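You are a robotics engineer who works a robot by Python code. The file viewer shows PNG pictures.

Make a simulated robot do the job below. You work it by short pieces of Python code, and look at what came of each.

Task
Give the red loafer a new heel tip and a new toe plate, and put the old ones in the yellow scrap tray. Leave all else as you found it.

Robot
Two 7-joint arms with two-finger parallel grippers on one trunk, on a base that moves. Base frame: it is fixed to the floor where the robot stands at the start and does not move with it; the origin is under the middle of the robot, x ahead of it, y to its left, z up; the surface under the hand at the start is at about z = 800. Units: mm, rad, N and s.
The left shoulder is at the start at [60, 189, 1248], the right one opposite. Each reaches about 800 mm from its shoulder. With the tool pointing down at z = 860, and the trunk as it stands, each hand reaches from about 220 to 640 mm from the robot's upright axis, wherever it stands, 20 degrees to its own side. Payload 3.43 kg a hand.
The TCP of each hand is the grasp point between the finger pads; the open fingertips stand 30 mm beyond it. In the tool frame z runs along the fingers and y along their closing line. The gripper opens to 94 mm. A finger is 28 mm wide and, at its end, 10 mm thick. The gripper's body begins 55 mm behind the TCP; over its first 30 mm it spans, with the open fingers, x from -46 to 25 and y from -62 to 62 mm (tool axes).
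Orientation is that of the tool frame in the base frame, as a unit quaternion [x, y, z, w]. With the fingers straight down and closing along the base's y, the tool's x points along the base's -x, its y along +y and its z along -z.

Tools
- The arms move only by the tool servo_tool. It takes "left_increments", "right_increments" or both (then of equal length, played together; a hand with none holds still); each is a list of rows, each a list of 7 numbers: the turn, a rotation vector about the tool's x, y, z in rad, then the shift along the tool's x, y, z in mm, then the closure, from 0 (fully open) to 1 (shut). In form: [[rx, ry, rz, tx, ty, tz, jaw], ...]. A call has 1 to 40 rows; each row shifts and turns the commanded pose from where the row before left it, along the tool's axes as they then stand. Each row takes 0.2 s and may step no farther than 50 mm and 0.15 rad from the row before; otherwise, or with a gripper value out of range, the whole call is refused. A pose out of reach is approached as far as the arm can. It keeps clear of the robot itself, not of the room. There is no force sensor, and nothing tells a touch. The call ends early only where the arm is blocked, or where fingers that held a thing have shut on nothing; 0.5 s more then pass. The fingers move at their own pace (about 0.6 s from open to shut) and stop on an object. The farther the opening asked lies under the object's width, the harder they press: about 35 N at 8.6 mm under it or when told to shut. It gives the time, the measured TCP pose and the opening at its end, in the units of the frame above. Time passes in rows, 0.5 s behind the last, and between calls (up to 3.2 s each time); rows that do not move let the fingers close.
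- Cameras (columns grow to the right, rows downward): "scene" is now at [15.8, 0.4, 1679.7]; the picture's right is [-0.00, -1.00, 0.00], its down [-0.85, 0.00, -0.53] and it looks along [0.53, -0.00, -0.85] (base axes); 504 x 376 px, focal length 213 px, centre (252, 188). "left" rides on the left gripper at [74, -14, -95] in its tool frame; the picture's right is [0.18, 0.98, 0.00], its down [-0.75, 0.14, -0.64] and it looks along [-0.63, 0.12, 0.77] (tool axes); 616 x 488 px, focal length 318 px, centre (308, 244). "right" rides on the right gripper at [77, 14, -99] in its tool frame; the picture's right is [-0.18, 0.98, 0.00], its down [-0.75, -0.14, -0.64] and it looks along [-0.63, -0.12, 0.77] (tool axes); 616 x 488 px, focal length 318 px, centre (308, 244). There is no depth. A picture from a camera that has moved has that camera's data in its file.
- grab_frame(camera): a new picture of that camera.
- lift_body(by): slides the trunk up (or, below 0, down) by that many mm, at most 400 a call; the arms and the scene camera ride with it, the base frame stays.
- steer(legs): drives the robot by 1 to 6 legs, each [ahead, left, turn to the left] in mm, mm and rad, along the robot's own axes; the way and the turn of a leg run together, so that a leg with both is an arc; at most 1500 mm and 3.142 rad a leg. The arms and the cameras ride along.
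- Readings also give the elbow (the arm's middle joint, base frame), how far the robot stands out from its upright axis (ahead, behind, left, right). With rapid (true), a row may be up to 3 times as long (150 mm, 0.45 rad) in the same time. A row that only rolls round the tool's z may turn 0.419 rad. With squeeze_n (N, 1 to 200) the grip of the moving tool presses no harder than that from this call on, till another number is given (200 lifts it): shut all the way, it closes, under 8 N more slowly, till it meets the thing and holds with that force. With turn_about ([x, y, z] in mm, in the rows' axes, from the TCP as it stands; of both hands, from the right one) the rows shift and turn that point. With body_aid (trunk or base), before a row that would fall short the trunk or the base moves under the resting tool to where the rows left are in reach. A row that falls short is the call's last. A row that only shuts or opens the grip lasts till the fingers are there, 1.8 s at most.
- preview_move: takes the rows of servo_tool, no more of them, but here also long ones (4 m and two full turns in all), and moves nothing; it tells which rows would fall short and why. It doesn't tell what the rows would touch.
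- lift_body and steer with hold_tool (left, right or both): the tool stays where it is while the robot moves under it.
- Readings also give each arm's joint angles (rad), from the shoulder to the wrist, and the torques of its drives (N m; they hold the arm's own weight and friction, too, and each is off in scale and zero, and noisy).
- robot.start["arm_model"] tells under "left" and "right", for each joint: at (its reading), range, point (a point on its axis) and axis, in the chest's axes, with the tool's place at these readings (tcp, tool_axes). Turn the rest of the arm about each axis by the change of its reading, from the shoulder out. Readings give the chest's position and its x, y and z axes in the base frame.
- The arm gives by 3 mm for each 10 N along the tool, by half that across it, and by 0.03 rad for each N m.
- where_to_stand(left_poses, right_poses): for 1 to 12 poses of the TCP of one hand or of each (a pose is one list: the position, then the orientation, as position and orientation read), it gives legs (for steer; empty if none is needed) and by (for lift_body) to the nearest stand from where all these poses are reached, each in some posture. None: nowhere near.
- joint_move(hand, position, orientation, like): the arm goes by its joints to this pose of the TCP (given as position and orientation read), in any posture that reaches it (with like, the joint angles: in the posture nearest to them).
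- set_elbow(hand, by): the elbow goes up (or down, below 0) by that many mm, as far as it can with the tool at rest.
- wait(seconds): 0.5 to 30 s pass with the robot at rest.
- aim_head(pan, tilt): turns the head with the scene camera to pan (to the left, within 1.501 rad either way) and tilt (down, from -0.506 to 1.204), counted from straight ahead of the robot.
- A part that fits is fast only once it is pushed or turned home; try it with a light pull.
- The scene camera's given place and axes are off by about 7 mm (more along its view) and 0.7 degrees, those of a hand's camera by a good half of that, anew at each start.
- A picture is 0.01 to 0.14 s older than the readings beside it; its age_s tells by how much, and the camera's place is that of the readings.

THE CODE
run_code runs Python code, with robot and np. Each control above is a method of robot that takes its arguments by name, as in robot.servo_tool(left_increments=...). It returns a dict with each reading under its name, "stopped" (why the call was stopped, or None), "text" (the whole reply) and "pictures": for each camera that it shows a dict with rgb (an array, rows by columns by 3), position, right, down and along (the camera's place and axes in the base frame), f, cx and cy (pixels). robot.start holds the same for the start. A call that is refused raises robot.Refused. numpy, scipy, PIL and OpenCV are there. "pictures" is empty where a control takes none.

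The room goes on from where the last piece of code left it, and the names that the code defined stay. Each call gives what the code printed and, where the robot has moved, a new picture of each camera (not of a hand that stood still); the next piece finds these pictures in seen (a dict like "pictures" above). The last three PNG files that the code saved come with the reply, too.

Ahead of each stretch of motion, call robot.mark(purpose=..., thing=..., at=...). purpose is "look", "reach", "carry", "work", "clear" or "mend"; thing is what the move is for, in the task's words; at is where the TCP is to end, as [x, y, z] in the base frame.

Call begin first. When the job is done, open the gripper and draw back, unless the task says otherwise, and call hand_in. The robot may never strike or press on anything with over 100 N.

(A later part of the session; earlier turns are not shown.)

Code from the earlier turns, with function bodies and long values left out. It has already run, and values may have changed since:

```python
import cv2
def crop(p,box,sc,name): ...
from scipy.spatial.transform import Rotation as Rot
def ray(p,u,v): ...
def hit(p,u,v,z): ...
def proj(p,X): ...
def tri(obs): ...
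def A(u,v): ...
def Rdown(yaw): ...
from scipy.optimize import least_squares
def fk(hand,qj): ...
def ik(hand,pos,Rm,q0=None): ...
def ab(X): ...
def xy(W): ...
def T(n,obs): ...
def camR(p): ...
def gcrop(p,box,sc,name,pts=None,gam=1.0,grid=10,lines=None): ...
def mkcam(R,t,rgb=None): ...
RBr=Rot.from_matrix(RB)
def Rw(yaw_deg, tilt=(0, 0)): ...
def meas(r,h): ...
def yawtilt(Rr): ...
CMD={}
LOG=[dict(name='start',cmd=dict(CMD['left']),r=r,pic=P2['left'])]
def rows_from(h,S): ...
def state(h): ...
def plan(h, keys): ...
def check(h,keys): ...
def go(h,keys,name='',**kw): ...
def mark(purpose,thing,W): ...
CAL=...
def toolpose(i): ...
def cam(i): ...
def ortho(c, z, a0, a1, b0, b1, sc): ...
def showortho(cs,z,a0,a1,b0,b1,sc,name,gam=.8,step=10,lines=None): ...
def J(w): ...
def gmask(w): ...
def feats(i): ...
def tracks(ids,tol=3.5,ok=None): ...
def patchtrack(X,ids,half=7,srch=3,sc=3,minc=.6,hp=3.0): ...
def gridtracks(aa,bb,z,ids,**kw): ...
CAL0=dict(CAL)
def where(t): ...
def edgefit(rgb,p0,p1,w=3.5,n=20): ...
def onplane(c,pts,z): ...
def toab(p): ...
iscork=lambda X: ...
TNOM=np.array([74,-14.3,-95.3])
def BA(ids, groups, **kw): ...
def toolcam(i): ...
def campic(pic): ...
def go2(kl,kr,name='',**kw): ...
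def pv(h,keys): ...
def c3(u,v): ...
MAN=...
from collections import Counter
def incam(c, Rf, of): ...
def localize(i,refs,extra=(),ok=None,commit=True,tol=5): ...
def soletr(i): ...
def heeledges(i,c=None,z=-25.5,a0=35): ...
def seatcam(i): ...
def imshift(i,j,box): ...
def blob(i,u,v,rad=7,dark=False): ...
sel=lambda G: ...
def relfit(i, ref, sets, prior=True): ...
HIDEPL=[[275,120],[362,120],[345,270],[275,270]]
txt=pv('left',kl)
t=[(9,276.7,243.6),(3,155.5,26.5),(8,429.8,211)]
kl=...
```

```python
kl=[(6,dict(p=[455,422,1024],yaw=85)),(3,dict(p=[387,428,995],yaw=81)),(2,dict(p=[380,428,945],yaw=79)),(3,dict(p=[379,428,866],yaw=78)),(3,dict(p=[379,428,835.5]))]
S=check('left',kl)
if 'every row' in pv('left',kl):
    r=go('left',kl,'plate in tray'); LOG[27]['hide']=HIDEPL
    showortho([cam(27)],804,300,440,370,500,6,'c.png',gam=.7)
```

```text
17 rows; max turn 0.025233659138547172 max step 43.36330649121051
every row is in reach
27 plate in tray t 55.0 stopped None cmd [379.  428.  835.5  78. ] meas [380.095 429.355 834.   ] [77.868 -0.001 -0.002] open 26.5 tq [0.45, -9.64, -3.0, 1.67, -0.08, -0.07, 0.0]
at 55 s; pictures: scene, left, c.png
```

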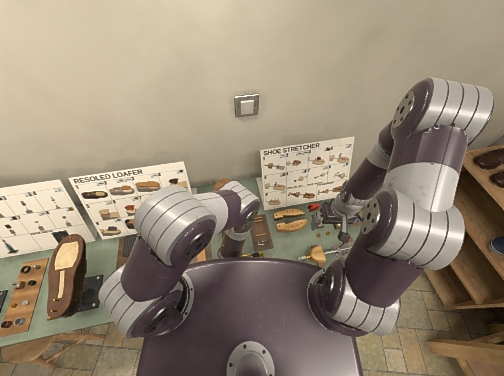

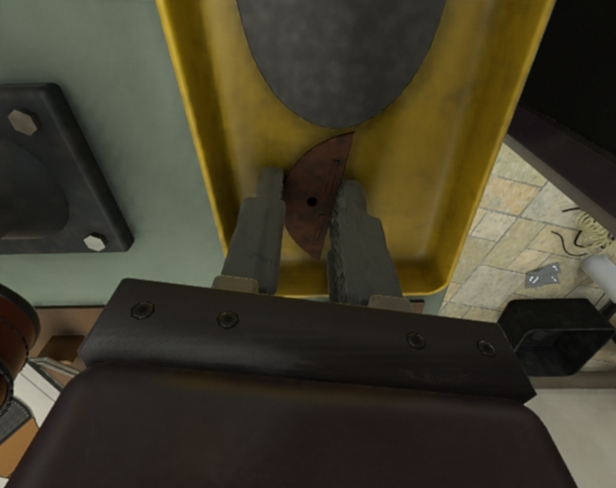

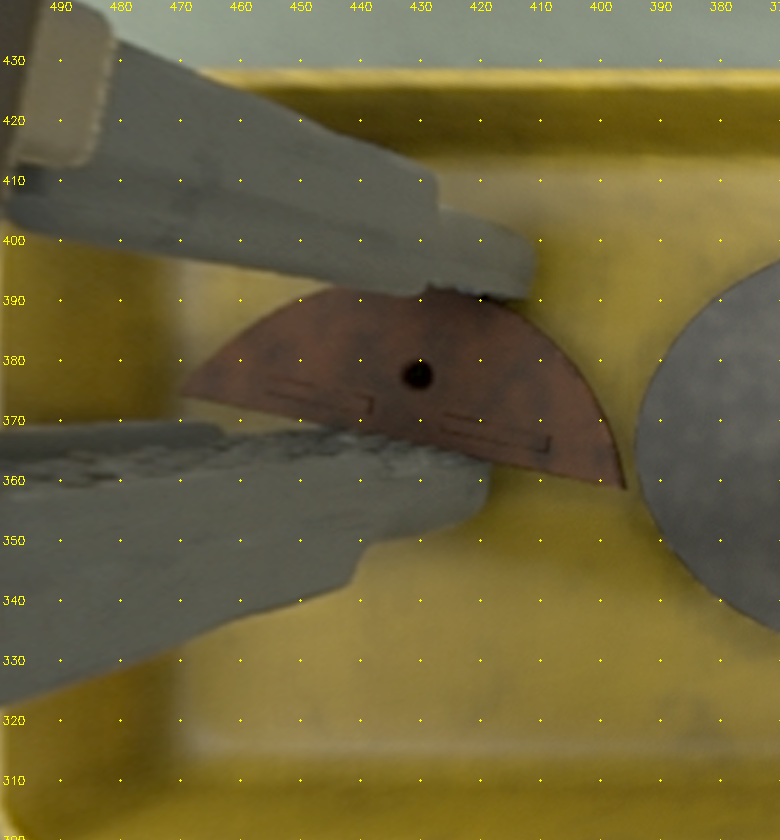

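```python
k1=[(2,dict(jaw=J(36))),(3,dict(p=[381,420,866]))]
k2=[(4,dict(p=[398,325,876],yaw=58,jaw=J(60))),(4,dict(p=[445,291,874],yaw=29,jaw=J(84))),(5,dict(p=[468,289.5,862],yaw=0,jaw=J(86)))]
S=check('left',k1+k2)
if 'every row' in pv('left',k1+k2):
    mark('clear','old toe plate',[381,420,866])
    r=go('left',k1,'released plate')
    mark('reach','new toe plate',[469,290,831])
    S=check('left',k2)
    r=go('left',k2,'hover new plate')
```

```text
18 rows; max turn 0.1346489762576627 max step 30.930102500810875
every row is in reach
28 released plate t 56.8 stopped None cmd [381. 420. 866.  78.] meas [382.328 421.608 865.2  ] [77.868 -0.001 -0.002] open 36.4 tq [0.13, -8.19, -4.01, 0.57, -0.07, 0.04, 0.03]
13 rows; max turn 0.1346489762576627 max step 32.519174558539454
every row is in reach
29 hover new plate t 59.7 stopped None cmd [468.  289.5 862.    0. ] meas [468.678 290.199 861.7  ] [ 0.131 -0.004  0.001] open 84.1 tq [0.23, -13.33, -6.09, -1.03, 0.01, -0.04, -0.01]
at 60 s; pictures: scene, left
```

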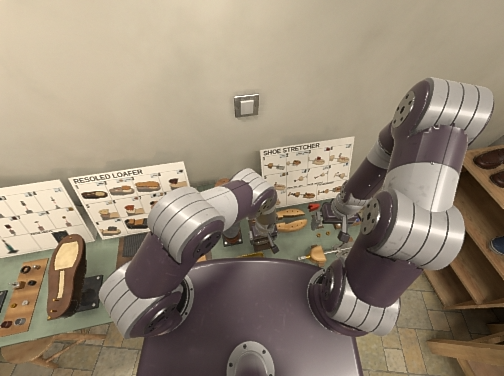

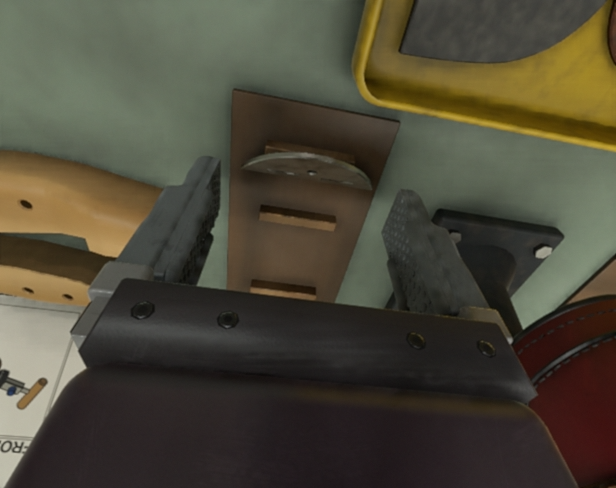

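```python
gcrop(LOG[29]['pic'],(225,80,410,240),6.5,'a.png',gam=.55)
showortho([cam(29),cam(9)],802.5,425,510,235,345,6.5,'b.png',gam=.55)
showortho([cam(28)],805,300,440,340,500,5,'c.png',gam=.7)
```

```text
at 60 s; pictures: a.png, b.png, c.png
```

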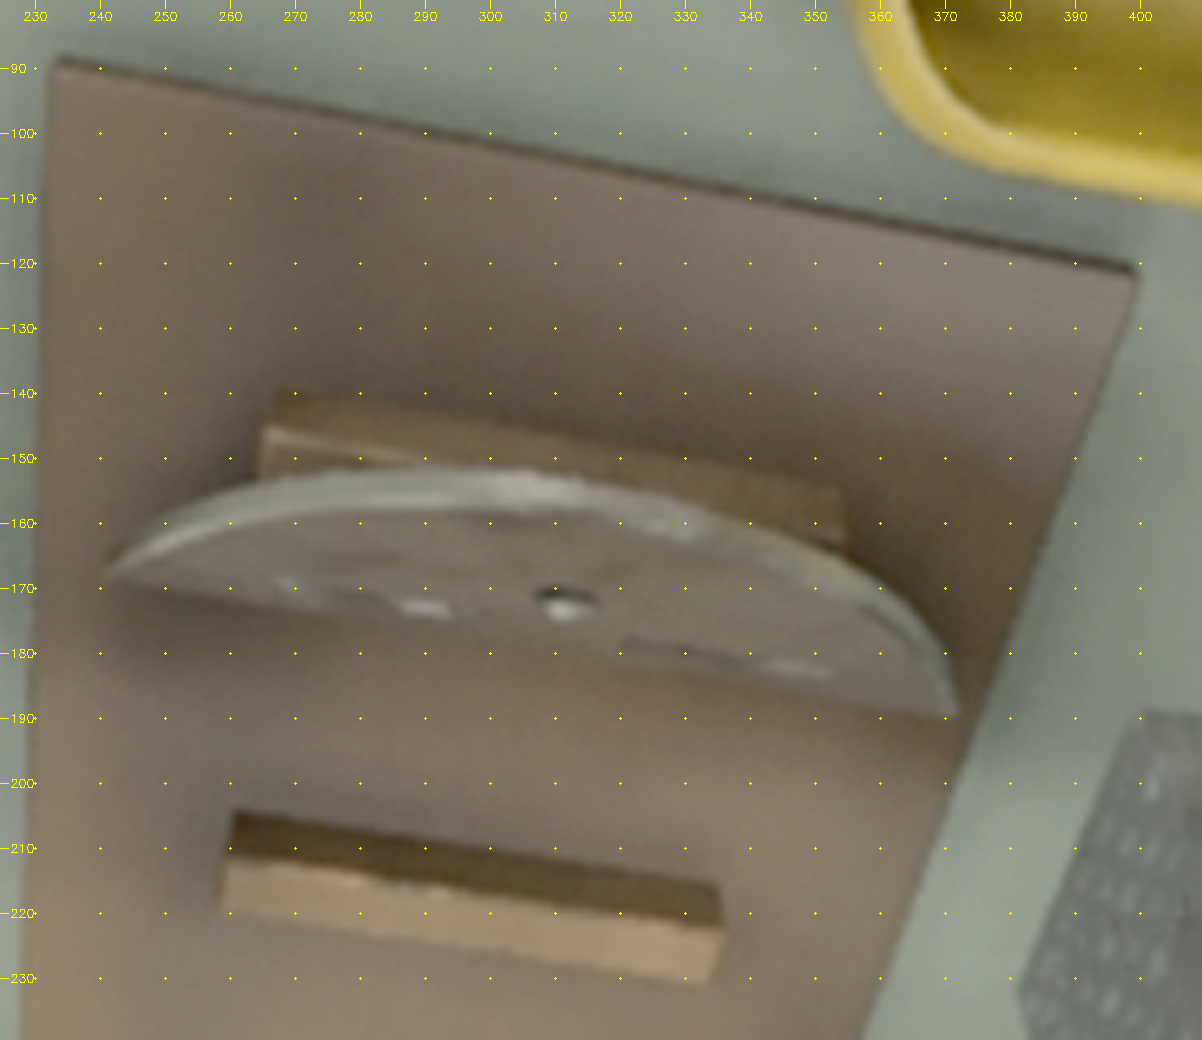

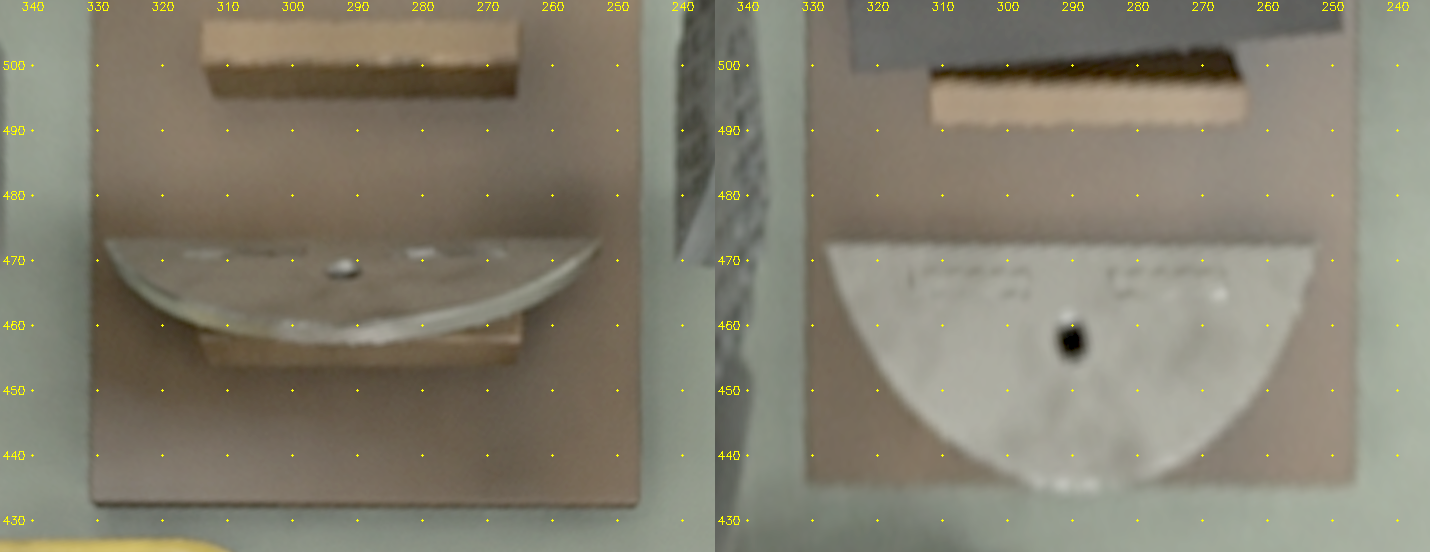

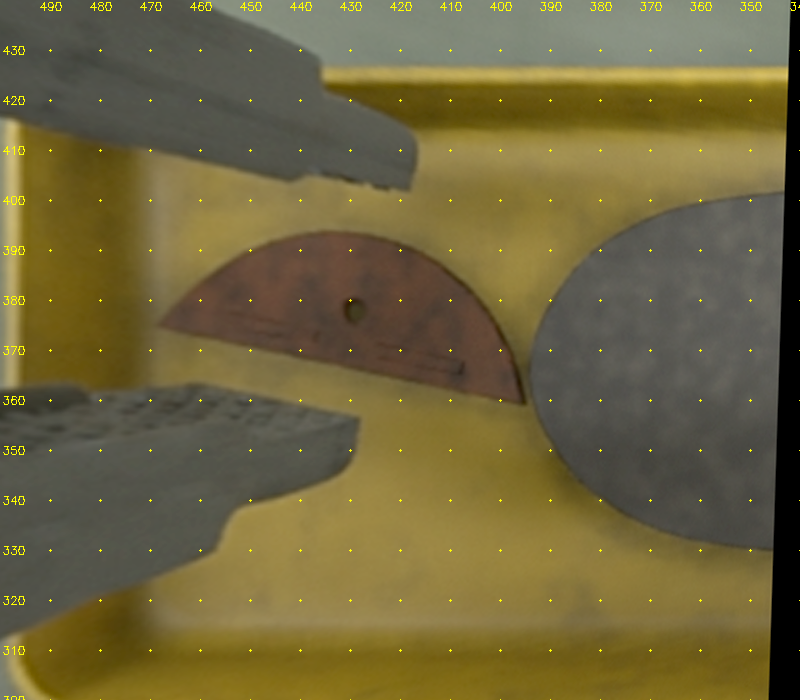

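```python
def pnp(i,X,U,commit=True,sp=1.0,sr=.002,spx=.3):
    X=np.array(X,float);U=np.array(U,float); c=LOG[i]['cmd']; Rc=Rw(c['yaw'],c['tilt']); pm,Rm=meas(LOG[i]['r'],'left')
    pic=LOG[i]['pic']; Rp=RBr.inv()*Rot.from_matrix(camR(pic))*CAL0['R'].inv(); pp=ab(pic['position'])-Rp.apply(TNOM)
    def pose(x): return c['p']+x[:3],Rot.from_rotvec(x[3:]/300)*Rc
    def f(x):
        pt,Rt=pose(x); e=(proj(mkcam((Rt*CAL['R']).as_matrix(),pt+Rt.apply(CAL['t'])),X)-U).ravel()/spx
        return np.r_[e,(pt-pm)/sp,(pt-pp)/sp,(Rt*Rm.inv()).as_rotvec()/sr,(Rt*Rp.inv()).as_rotvec()/sr]
    sol=least_squares(f,np.zeros(6),loss='soft_l1')
    if commit: LOG[i]['fit']=pose(sol.x)
    print(i,'pnp res',(sol.fun[:2*len(X)]*spx).round(1),'pose',pose(sol.x)[0],np.array(yawtilt(pose(sol.x)[1])),'fit-cmd',sol.x[:3],sol.x[3:]/300)
pnp(29,[where(MAN[n]) for n in ('mat near R','mat near L','b1 near R','b1 near L','b1 far R','b1 far L')],[(232.7,89.5),(400,122),(259.3,210.7),(336,222.3),(258.3,219.2),(333.7,230.8)])
print(tri([(cam(i),u,v) for i,u,v in MAN['toe L']+[(29,372.2,189.7)]]),tri([(cam(i),u,v) for i,u,v in MAN['toe R']+[(29,240.7,168.5)]]))
mark('reach','new toe plate',[472,290.4,831])
off=toolpose(29)[0]-CMD['left']['p']
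r=go('left',[(3,dict(p=[471.5-off[0],290.3-off[1],838],tilt=[.002,0],jaw=J(81))),(3,dict(p=[472-off[0],290.3-off[1],830.2]))],'at plate corners')
gcrop(LOG[30]['pic'],(200,80,430,280),5.5,'a.png',gam=.55)
```

```text
29 pnp res [ 0.2 -0.2 -0.2  0.  -0.6  0.4  0.4 -0.  -0.3  0.3  0.2 -0.4] pose [468.971 289.303 862.357] [ 0.111 -0.004  0.001] fit-cmd [ 0.971 -0.197  0.357] [-0.004  0.001  0.002]
(array([473.072, 328.015, 803.895]), [array([0. , 0.5]), array([ 0.6, -0.4]), array([-0.3, -0.3]), array([-0.,  0.]), array([-0.4,  0.1])]) (array([473.545, 252.375, 803.261]), [array([ 0. , -0.1]), array([-0.6,  0.2]), array([ 0.8, -0.4])])
30 at plate corners t 61.1 stopped None cmd [471.029 290.497 830.2     0.   ] meas [472.735 290.632 834.4  ] [0.243 0.002 0.   ] open 81.5 tq [0.08, -8.95, -4.58, -1.72, -0.07, -0.35, -0.01]
at 61 s; pictures: scene, left, a.png
```

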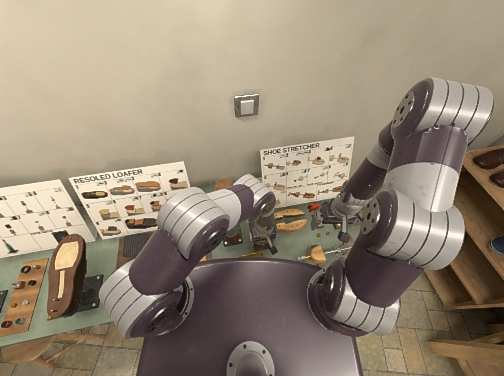

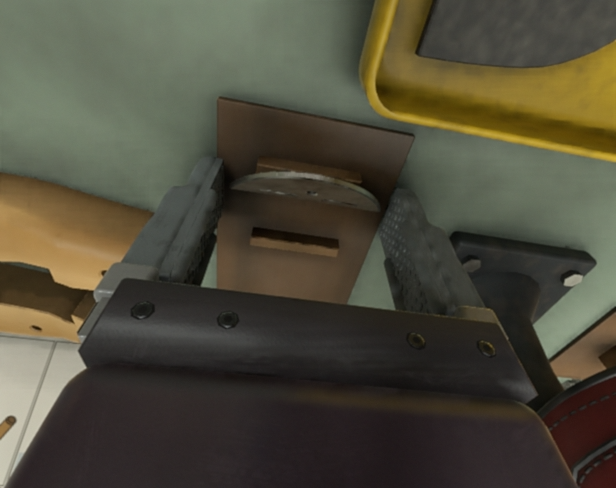

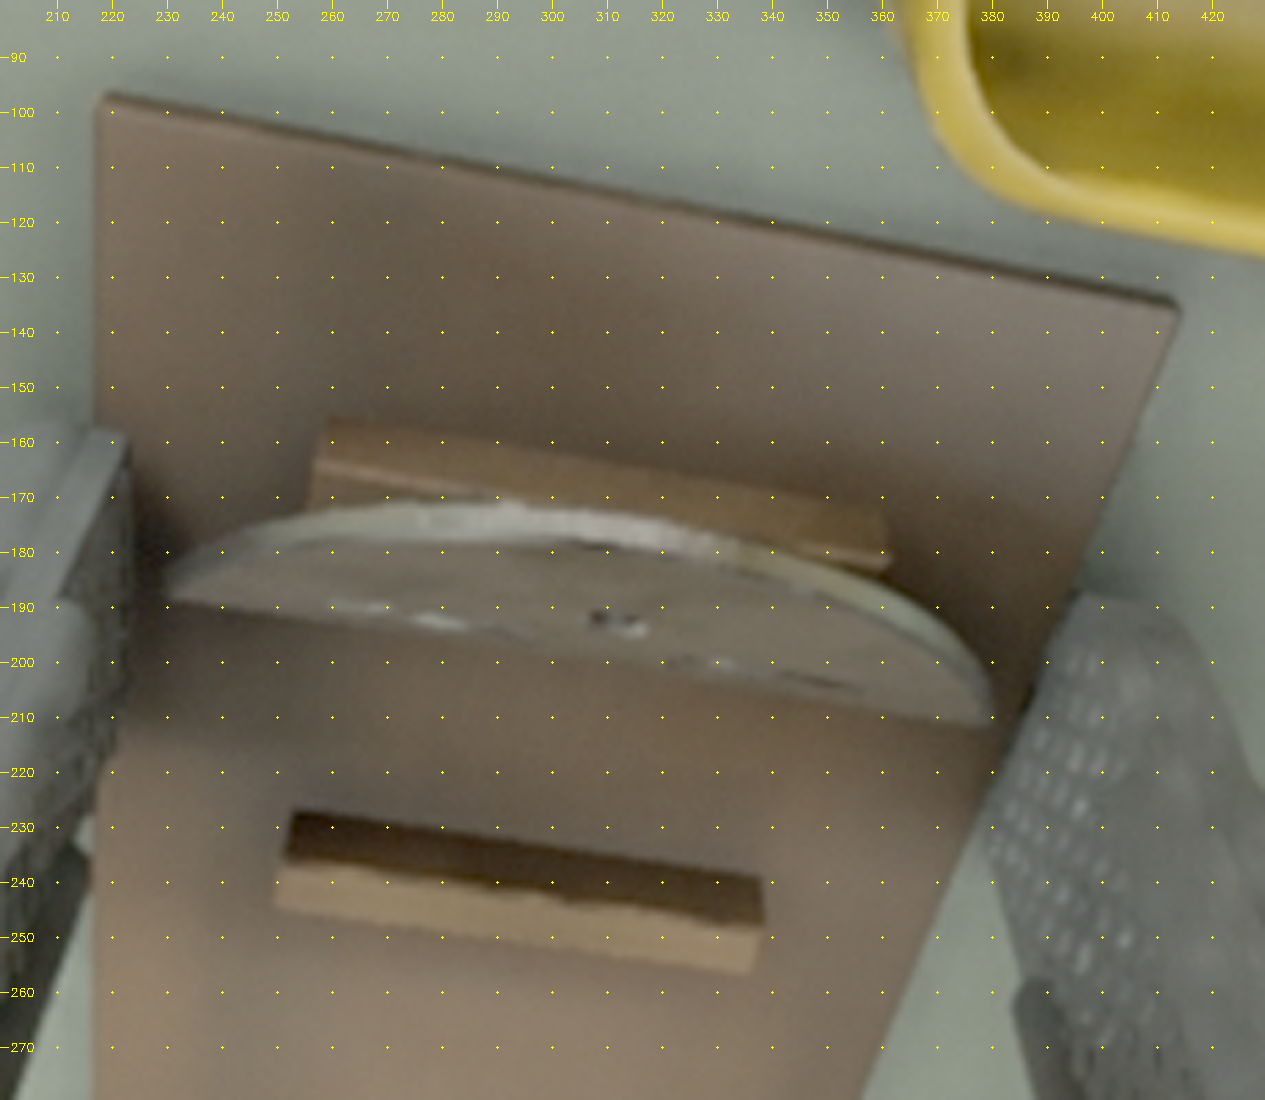

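```python
pnp(30,[where(MAN[n]) for n in ('mat near R','mat near L','b1 near R','b1 near L','b1 far R','b1 far L','toe L','toe R')],[(217.7,98),(414.7,136),(251,236),(338.7,247.8),(249.7,244.7),(336.3,257),(380.3,211.7),(229.7,188)])
for n in ('mat near R','mat near L','b1 near R','b1 near L','mat far R'): print(n,where(MAN[n]))
c=cam(30)
for u,v in ((252.7,227),(338.3,239)):
    o,d=ray(c,u,v); print('bar foot',o+d*(495.9-o[0])/d[0])
print(r['left_position'],ab(LOG[30]['pic']['position']))
```

```text
30 pnp res [-0.1 -0.  -0.1 -0.1 -0.6  0.1  0.7  0.1  0.   0.4  0.1 -0.4 -0.3  0.1  0.5 -0.6] pose [472.591 290.107 833.882] [ 0.231  0.002 -0.   ] fit-cmd [ 1.562 -0.39   3.682] [-0.    -0.     0.004]
mat near R [433.72  245.908 800.846]
mat near L [433.921 331.024 800.66 ]
b1 near R [496.015 264.766 810.005]
b1 near L [495.665 311.962 809.618]
mat far R [597.721 245.537 801.057]
bar foot [495.9   264.902 802.313]
bar foot [495.9   311.982 801.787]
[549.0, 80.9, 834.4] [398.797 275.806 928.   ]
at 61 s; pictures: none, as the robot has not moved
```

```python
r=go('left',[(2,dict(p=[471.0,290.6,833.8])),(2,dict(jaw=J(72))),(1,dict(jaw=J(62)))],'grip corners',squeeze_n=20)
if 73.5<r['left_opening']<77.5:
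    mark('carry','new toe plate, to lay it flat on the mat',[544,290,834])
    r=go('left',[(3,dict(p=[476,290.6,849]))],'lift by corners')
    gcrop(LOG[32]['pic'],(200,80,430,280),5.5,'a.png',gam=.55)
```

```text
31 grip corners t 62.8 stopped None cmd [471.  290.6 833.8   0. ] meas [472.998 290.527 834.4  ] [0.243 0.002 0.   ] open 75.3 tq [0.24, -11.82, -5.83, -1.18, 0.08, -0.18, -0.12]
32 lift by corners t 63.7 stopped None cmd [476.  290.6 849.    0. ] meas [477.581 290.75  848.   ] [ 0.243  0.002 -0.002] open 75.3 tq [-0.22, -12.76, -6.7, -1.68, -0.06, 0.11, 0.03]
at 64 s; pictures: scene, left, a.png
```

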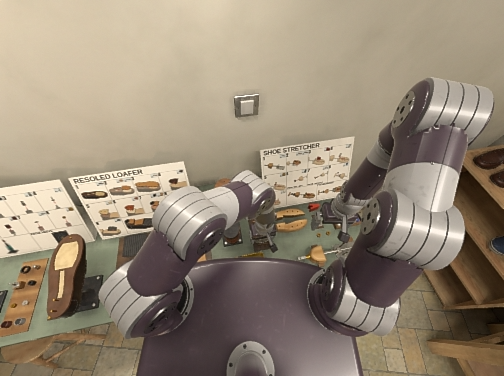

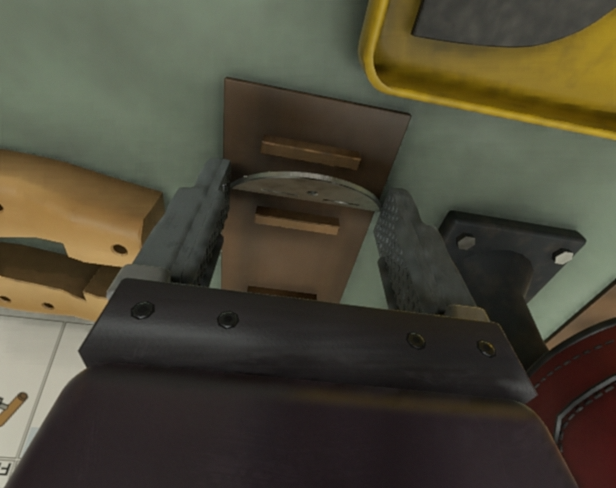

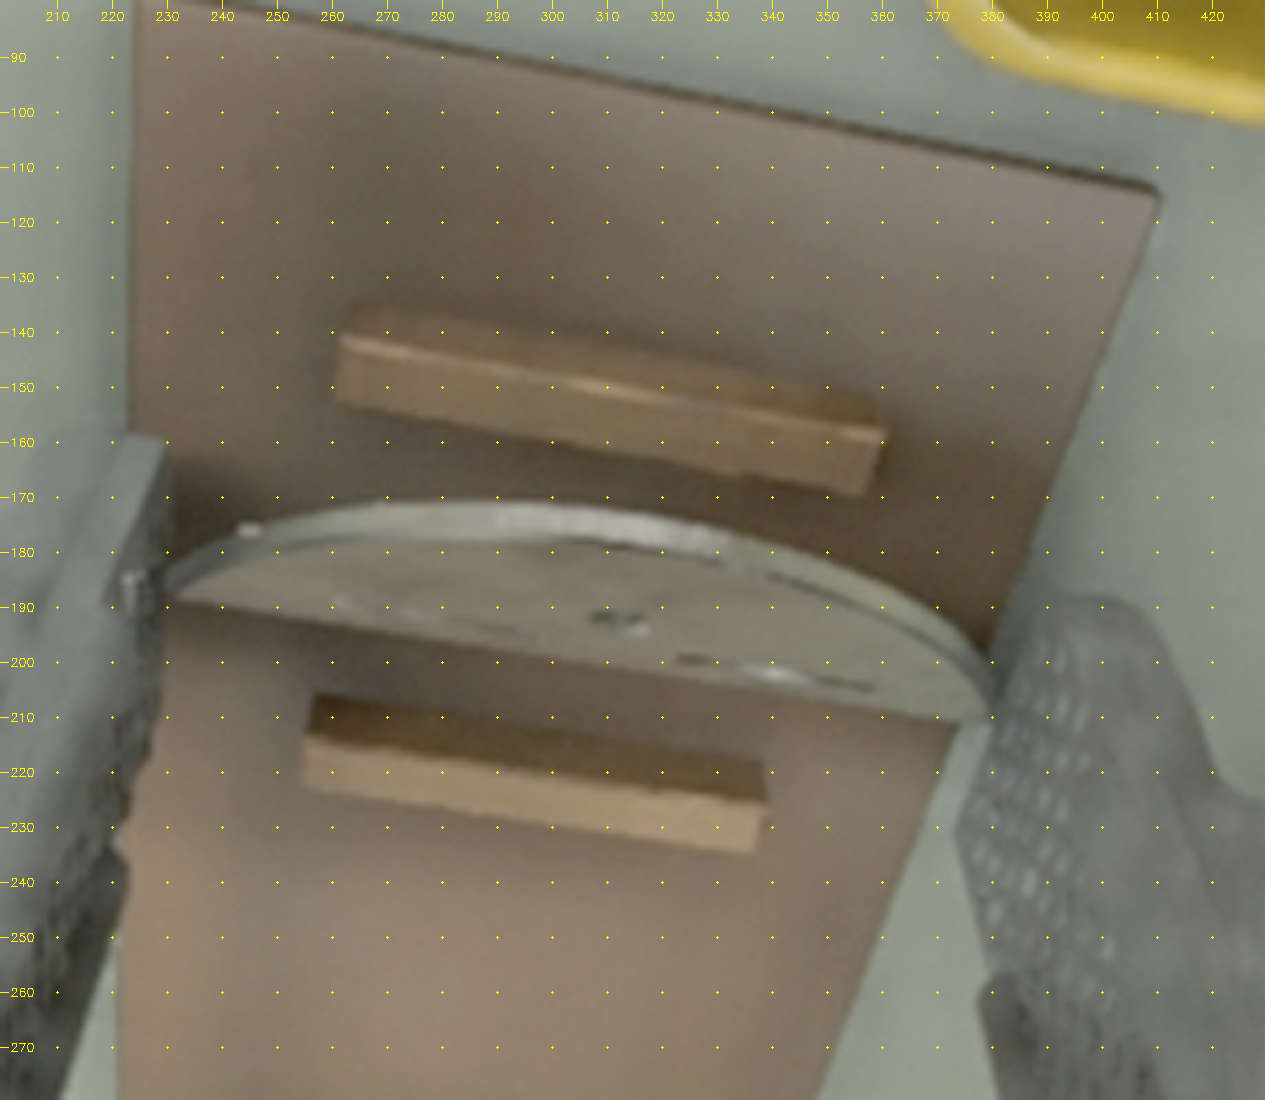

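```python
r=go('left',[(2,dict(p=[505,289,853])),(2,dict(p=[538,287.5,847])),(3,dict(p=[544.8,287,834.1]))],'plate on mat')
mark('clear','new toe plate',[541,287,850])
r=go('left',[(2,dict(jaw=J(83))),(1,{}),(3,dict(p=[541,287,850],yaw=6))],'plate released')
showortho([cam(34)],804.3,485,590,230,345,7,'b.png',gam=.55)
```

```text
33 plate on mat t 65.5 stopped None cmd [544.8 287.  834.1   0. ] meas [546.031 287.666 833.2  ] [ 0.019  0.001 -0.004] open 75.3 tq [0.57, -14.05, -6.93, -2.53, -0.1, 0.03, 0.02]
34 plate released t 67.4 stopped None cmd [541. 287. 850.   6.] meas [542.604 287.286 850.3  ] [ 6.178  0.003 -0.003] open 82.6 tq [0.19, -14.41, -7.18, -2.07, -0.03, 0.13, 0.02]
at 67 s; pictures: scene, left, b.png
```

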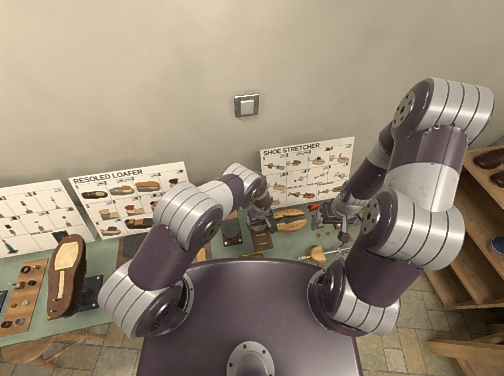

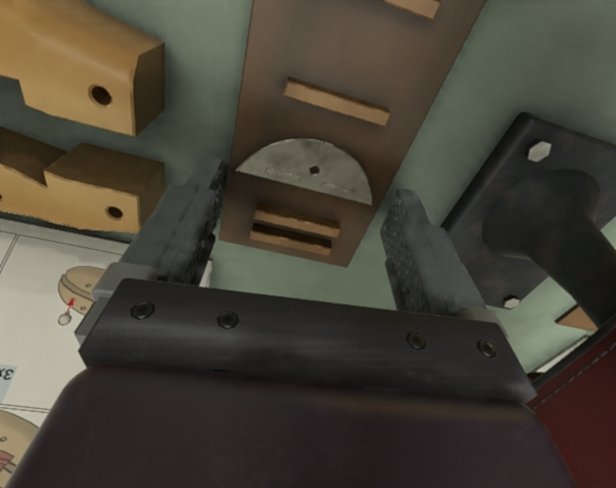

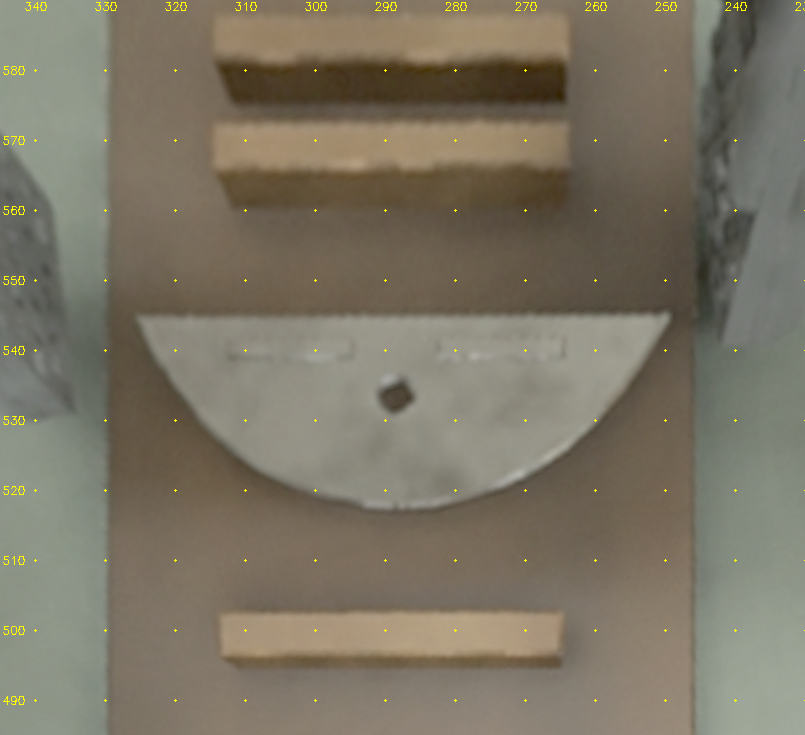

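```python
mark('reach','new toe plate',[531.5,288,834.5])
kl=[(2,dict(p=[539,286,854],yaw=16,jaw=J(72))),(8,dict(p=[531,286.5,854],yaw=80,jaw=J(35))),(2,dict(p=[530.5,287.5,847],yaw=90.3,jaw=J(33)))]
S=check('left',kl)
rows=np.array(rows_from('left',S))
if np.linalg.norm(rows[:,:3],axis=1).max()>.149: kl[1]=(9,kl[1][1]); S=check('left',kl)
r=go('left',kl,'hover flat plate',squeeze_n=200); print(r['left_joint angles'])
showortho([toolcam(24)],-29.6,-50,50,-40,40,8,'a.png',gam=.55)
showortho([toolcam(35)],804.3-toolpose(35)[0][2],-50,50,-40,40,8,'b.png',gam=.55)
```

```text
12 rows; max turn 0.15658089234916292 max step 3.5565561427415044
every row is in reach
13 rows; max turn 0.1361026224617209 max step 3.5559401914776387
every row is in reach
35 hover flat plate t 70.3 stopped None cmd [530.5 287.5 847.   90.3] meas [531.521 288.52  847.2  ] [90.612  0.003  0.001] open 34.5 tq [0.15, -14.66, -6.75, -1.77, -0.08, -0.04, -0.05]
[-0.635, 1.079, 0.822, 0.946, -0.009, 0.298, 2.426]
at 70 s; pictures: scene, left, a.png, b.png
```

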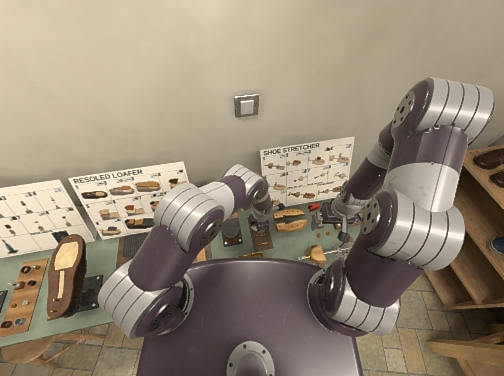

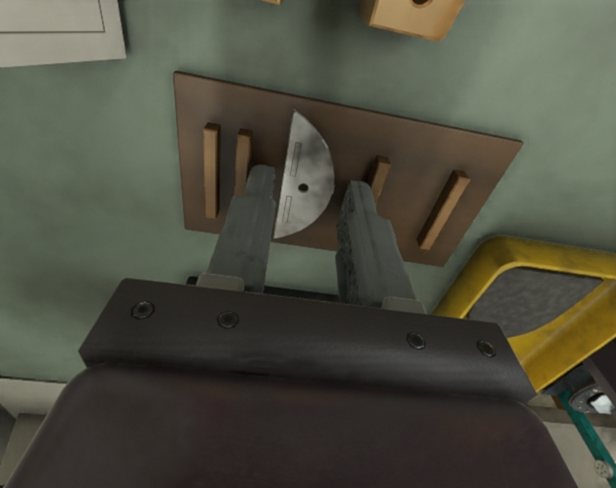

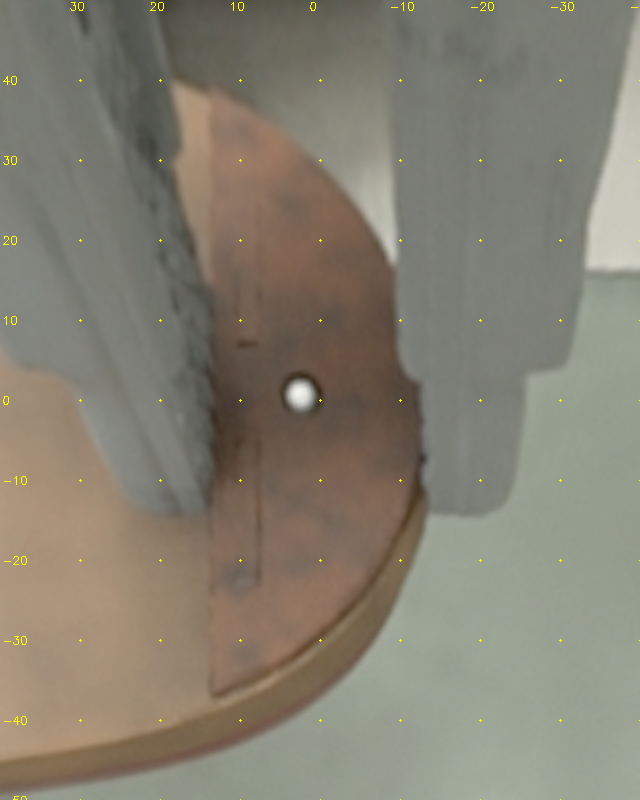

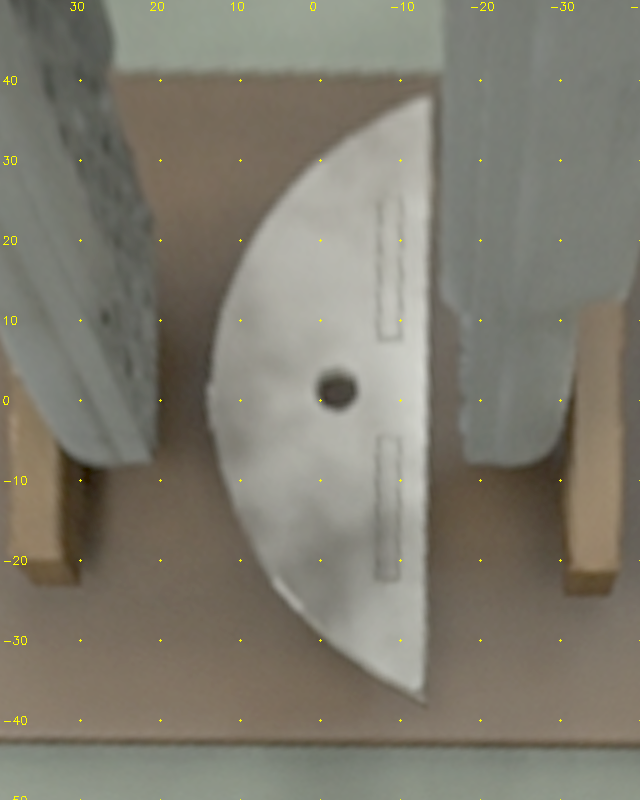

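```python
r=go('left',[(2,dict(p=[530.5,288.0,842.5],yaw=89.9,jaw=J(31))),(3,dict(p=[530.5,288.2,834.5]))],'at flat plate')
showortho([toolcam(36)],-30,-50,50,-40,40,8,'b.png',gam=.55)
gcrop(LOG[36]['pic'],(160,60,560,300),3.5,'a.png',gam=.55,grid=20)
```

```text
36 at flat plate t 71.6 stopped None cmd [530.5 288.2 834.5  89.9] meas [531.928 289.347 835.   ] [90.041  0.004 -0.008] open 31.5 tq [-0.02, -14.43, -6.81, -1.88, -0.01, -0.09, -0.06]
at 72 s; pictures: scene, left, b.png, a.png
```

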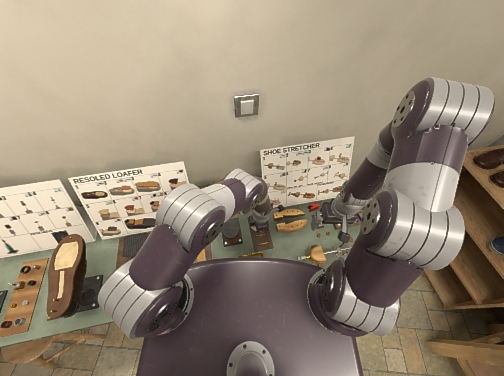

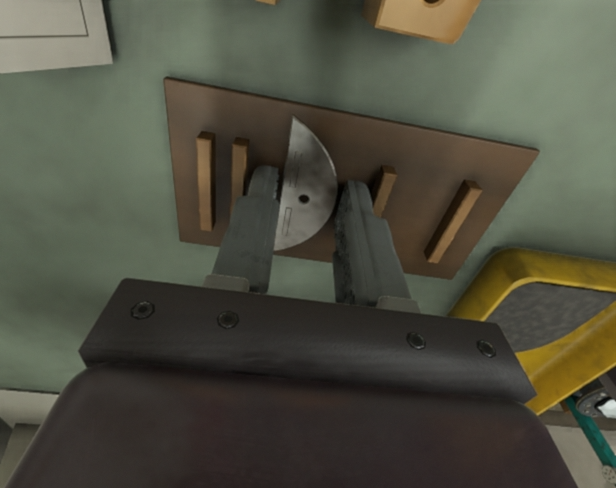

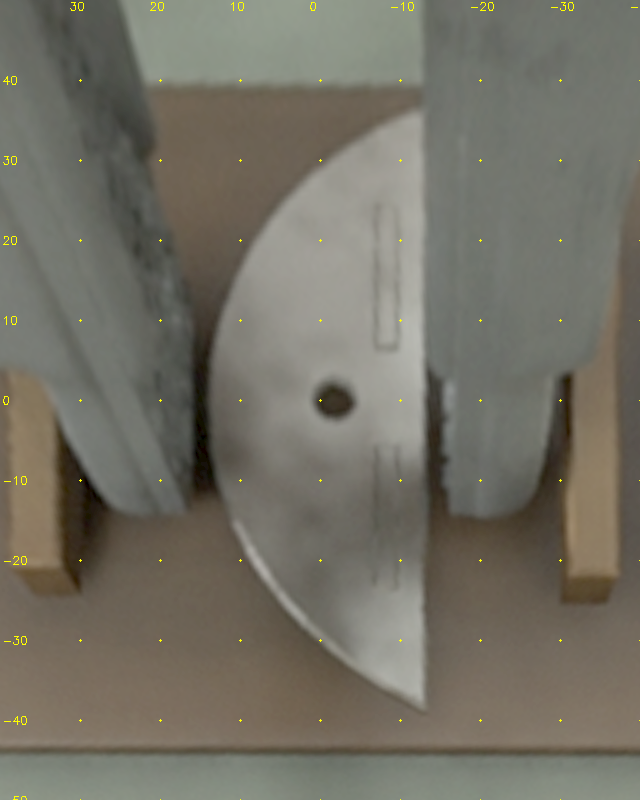

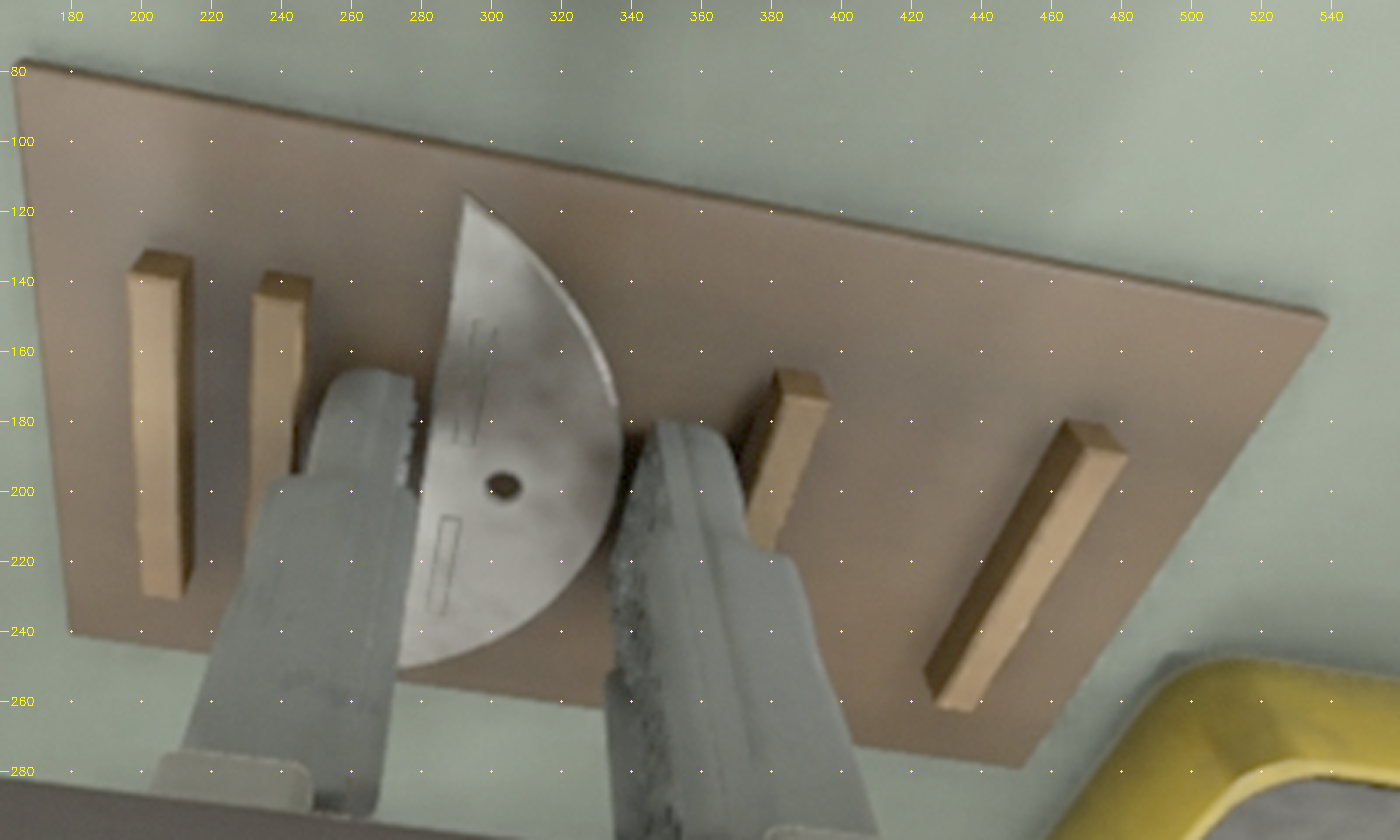

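```python
def lineint(P,Q):
    def L(P):
        c=P.mean(0); n=np.linalg.svd(P-c)[2][1]; return np.r_[n,-n@c]
    x=np.cross(L(P),L(Q)); return x[:2]/x[2]
pnp(36,[where(MAN[n]) for n in ('mat far R','mat near R','mat near L','b2 far R','b2 far L','b1 near R')]+[[597.7,330.7,801]],[(163.3,77.7),(539.5,150.7),(452,279.5),(196,138),(200.3,229.7),(397,174.5),(179.5,241)])
```

```text
36 pnp res [ 0.2  0.   0.5  0.1 -0.5 -0.3 -1.  -0.1 -0.2 -0.8  0.   0.3  0.6  0.2] pose [532.335 288.164 834.253] [89.984  0.004 -0.006] fit-cmd [ 1.835 -0.036 -0.247] [ 0.002 -0.006  0.001]
at 72 s; pictures: none, as the robot has not moved
```

```python
r=go('left',[(1,dict(dp=[0,0,.45])),(2,dict(jaw=1.0))],'grip new plate')
if 25<r['left_opening']<28.5:
    mark('carry','new toe plate to the toe of the red loafer',[707.5,410,1012])
    r=go('left',[(3,dict(dp=[0,0,22]))],'lift new plate')
showortho([toolcam(37),toolcam(len(LOG)-1)],-30.3,-50,50,-40,40,8,'b.png',gam=.55)
```

```text
37 grip new plate t 72.7 stopped None cmd [530.5  288.2  834.95  89.9 ] meas [531.718 289.583 835.2  ] [90.104  0.003 -0.007] open 26.4 tq [-0.04, -14.39, -6.78, -2.28, 0.05, -0.03, -0.04]
38 lift new plate t 73.7 stopped None cmd [530.5  288.2  856.95  89.9 ] meas [531.955 288.27  857.   ] [90.104  0.003 -0.007] open 26.4 tq [0.17, -13.63, -7.18, -2.56, 0.04, 0.01, -0.05]
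at 74 s; pictures: scene, left, b.png
```

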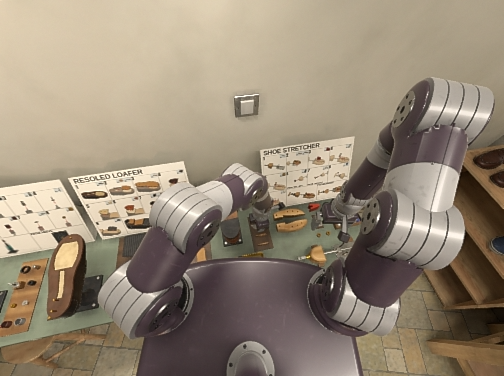

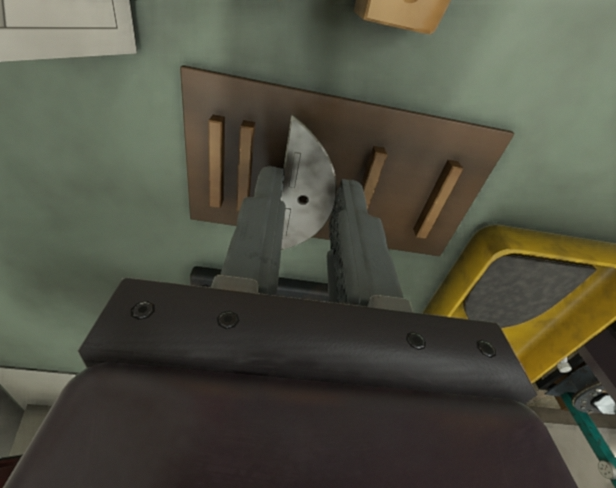

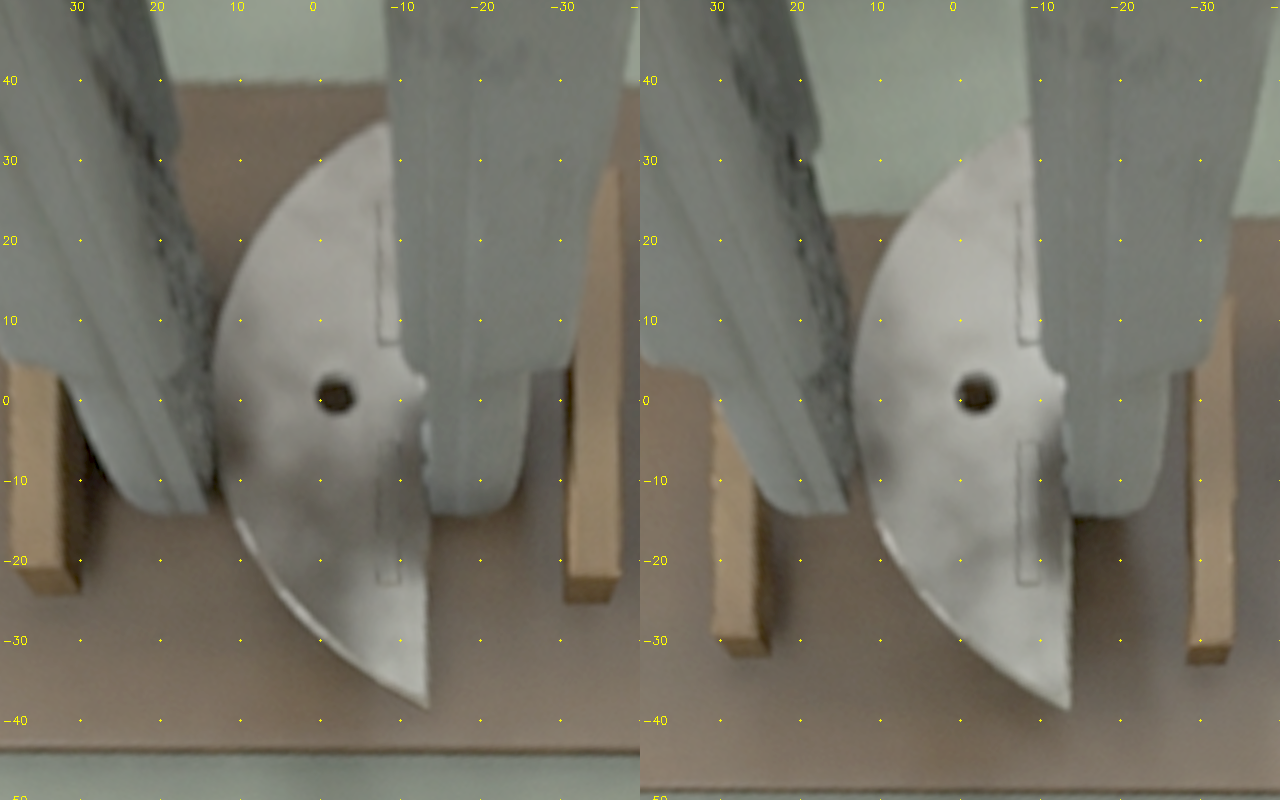

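```python
HIDEP2=[[275,108],[345,130],[345,260],[270,260]]
kl=[(2,dict(p=[531,288,872],yaw=81)),(9,dict(p=[545,300,1005],yaw=14,tilt=[0,0])),(6,dict(p=[590,365,1024],yaw=-33)),(6,dict(p=[655,406,1017],yaw=-80)),(2,dict(p=[664,409,1014],yaw=-90.2))]
S=check('left',kl)
r=go('left',kl,'near toe'); LOG[39]['hide']=HIDEP2; print(r['left_joint angles'])
showortho([cam(26),cam(39)],968.3,600,740,350,470,5.5,'b.png',gam=.55)
```

```text
25 rows; max turn 0.14666713569244 max step 18.654180597208747
every row is in reach
39 near toe t 79.2 stopped None cmd [ 664.   409.  1014.   -90.2] meas [ 667.145  410.73  1013.8  ] [-89.897  -0.003   0.002] open 26.4 tq [0.36, -14.03, -9.25, -3.77, 0.04, 0.12, -0.06]
[-0.199, 0.632, 0.773, 1.173, 0.007, 0.562, -1.175]
at 79 s; pictures: scene, left, b.png
```

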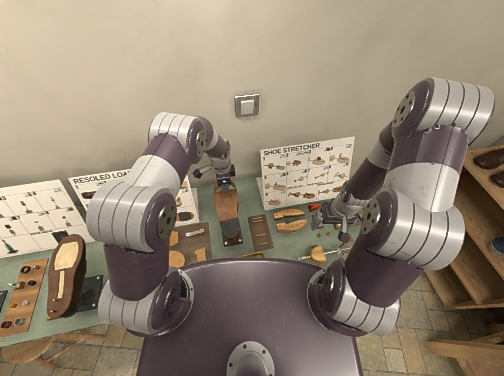

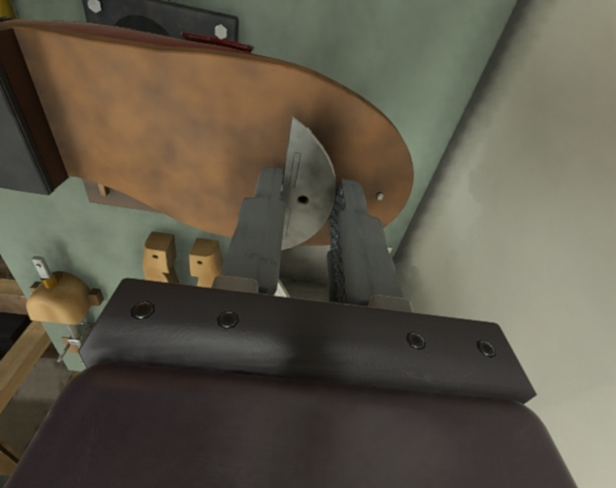

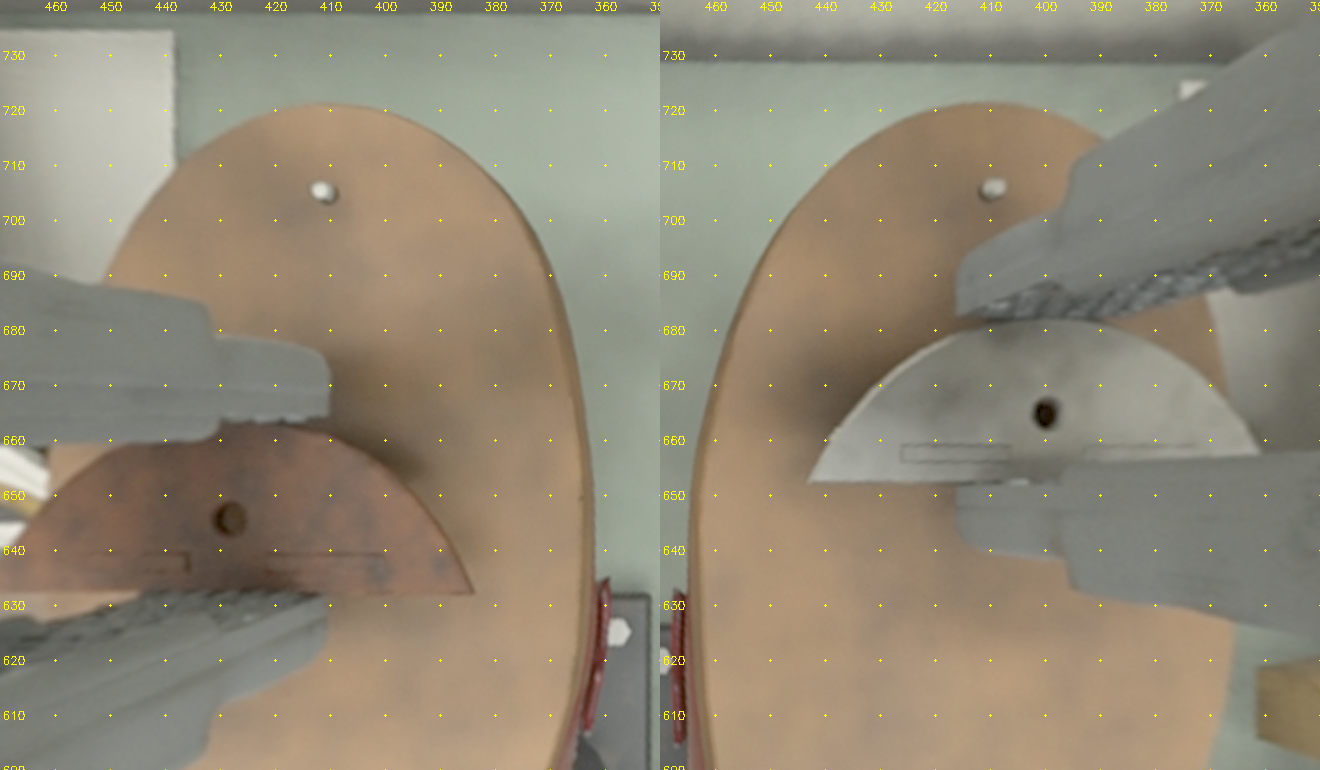

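```python
def visible(i,X,h):
    m=gmask(LOG[i]['r']['left_opening'])
    if 'hide' in LOG[i]: cv2.fillPoly(m,[np.array(LOG[i]['hide'],np.int32)],0)
    uv=proj(cam(i),[[X[0]+x,X[1]+y,X[2]] for x in (-h,0,h) for y in (-h,0,h)]).round().astype(int)
    return uv.min()>=0 and uv[:,0].max()<616 and uv[:,1].max()<488 and m[uv[:,1],uv[:,0]].min()>0
def foretracks(ids):
    G=[]
    for a in range(610,690,7):
        for b in range(381,452,7):
            if a>670 and not 385<b<440: continue
            v=[i for i in ids if visible(i,[a,b,968.3],9)]
            if len(v)>=2:
                t=patchtrack([a,b,968.3],v,half=8,srch=3,hp=4,minc=.8)
                if t: G.append(t)
    return G
ids=[21,22,20,23,24,25,26,39]
Gf=foretracks(ids); print(len(Gf),Counter(x[0] for t in Gf for x in t))
gcrop(LOG[39]['pic'],(290,183,395,213),14,'a.png',gam=.7,grid=5)
gcrop(LOG[26]['pic'],(192,143,222,173),14,'b.png',gam=.7,grid=5)
gcrop(LOG[24]['pic'],(297,186,327,216),14,'c.png',gam=.7,grid=5)
```

```text
55 Counter({25: 55, 24: 53, 22: 43, 23: 42, 20: 40, 21: 34, 39: 16, 26: 3})
at 79 s; pictures: a.png, b.png, c.png
```

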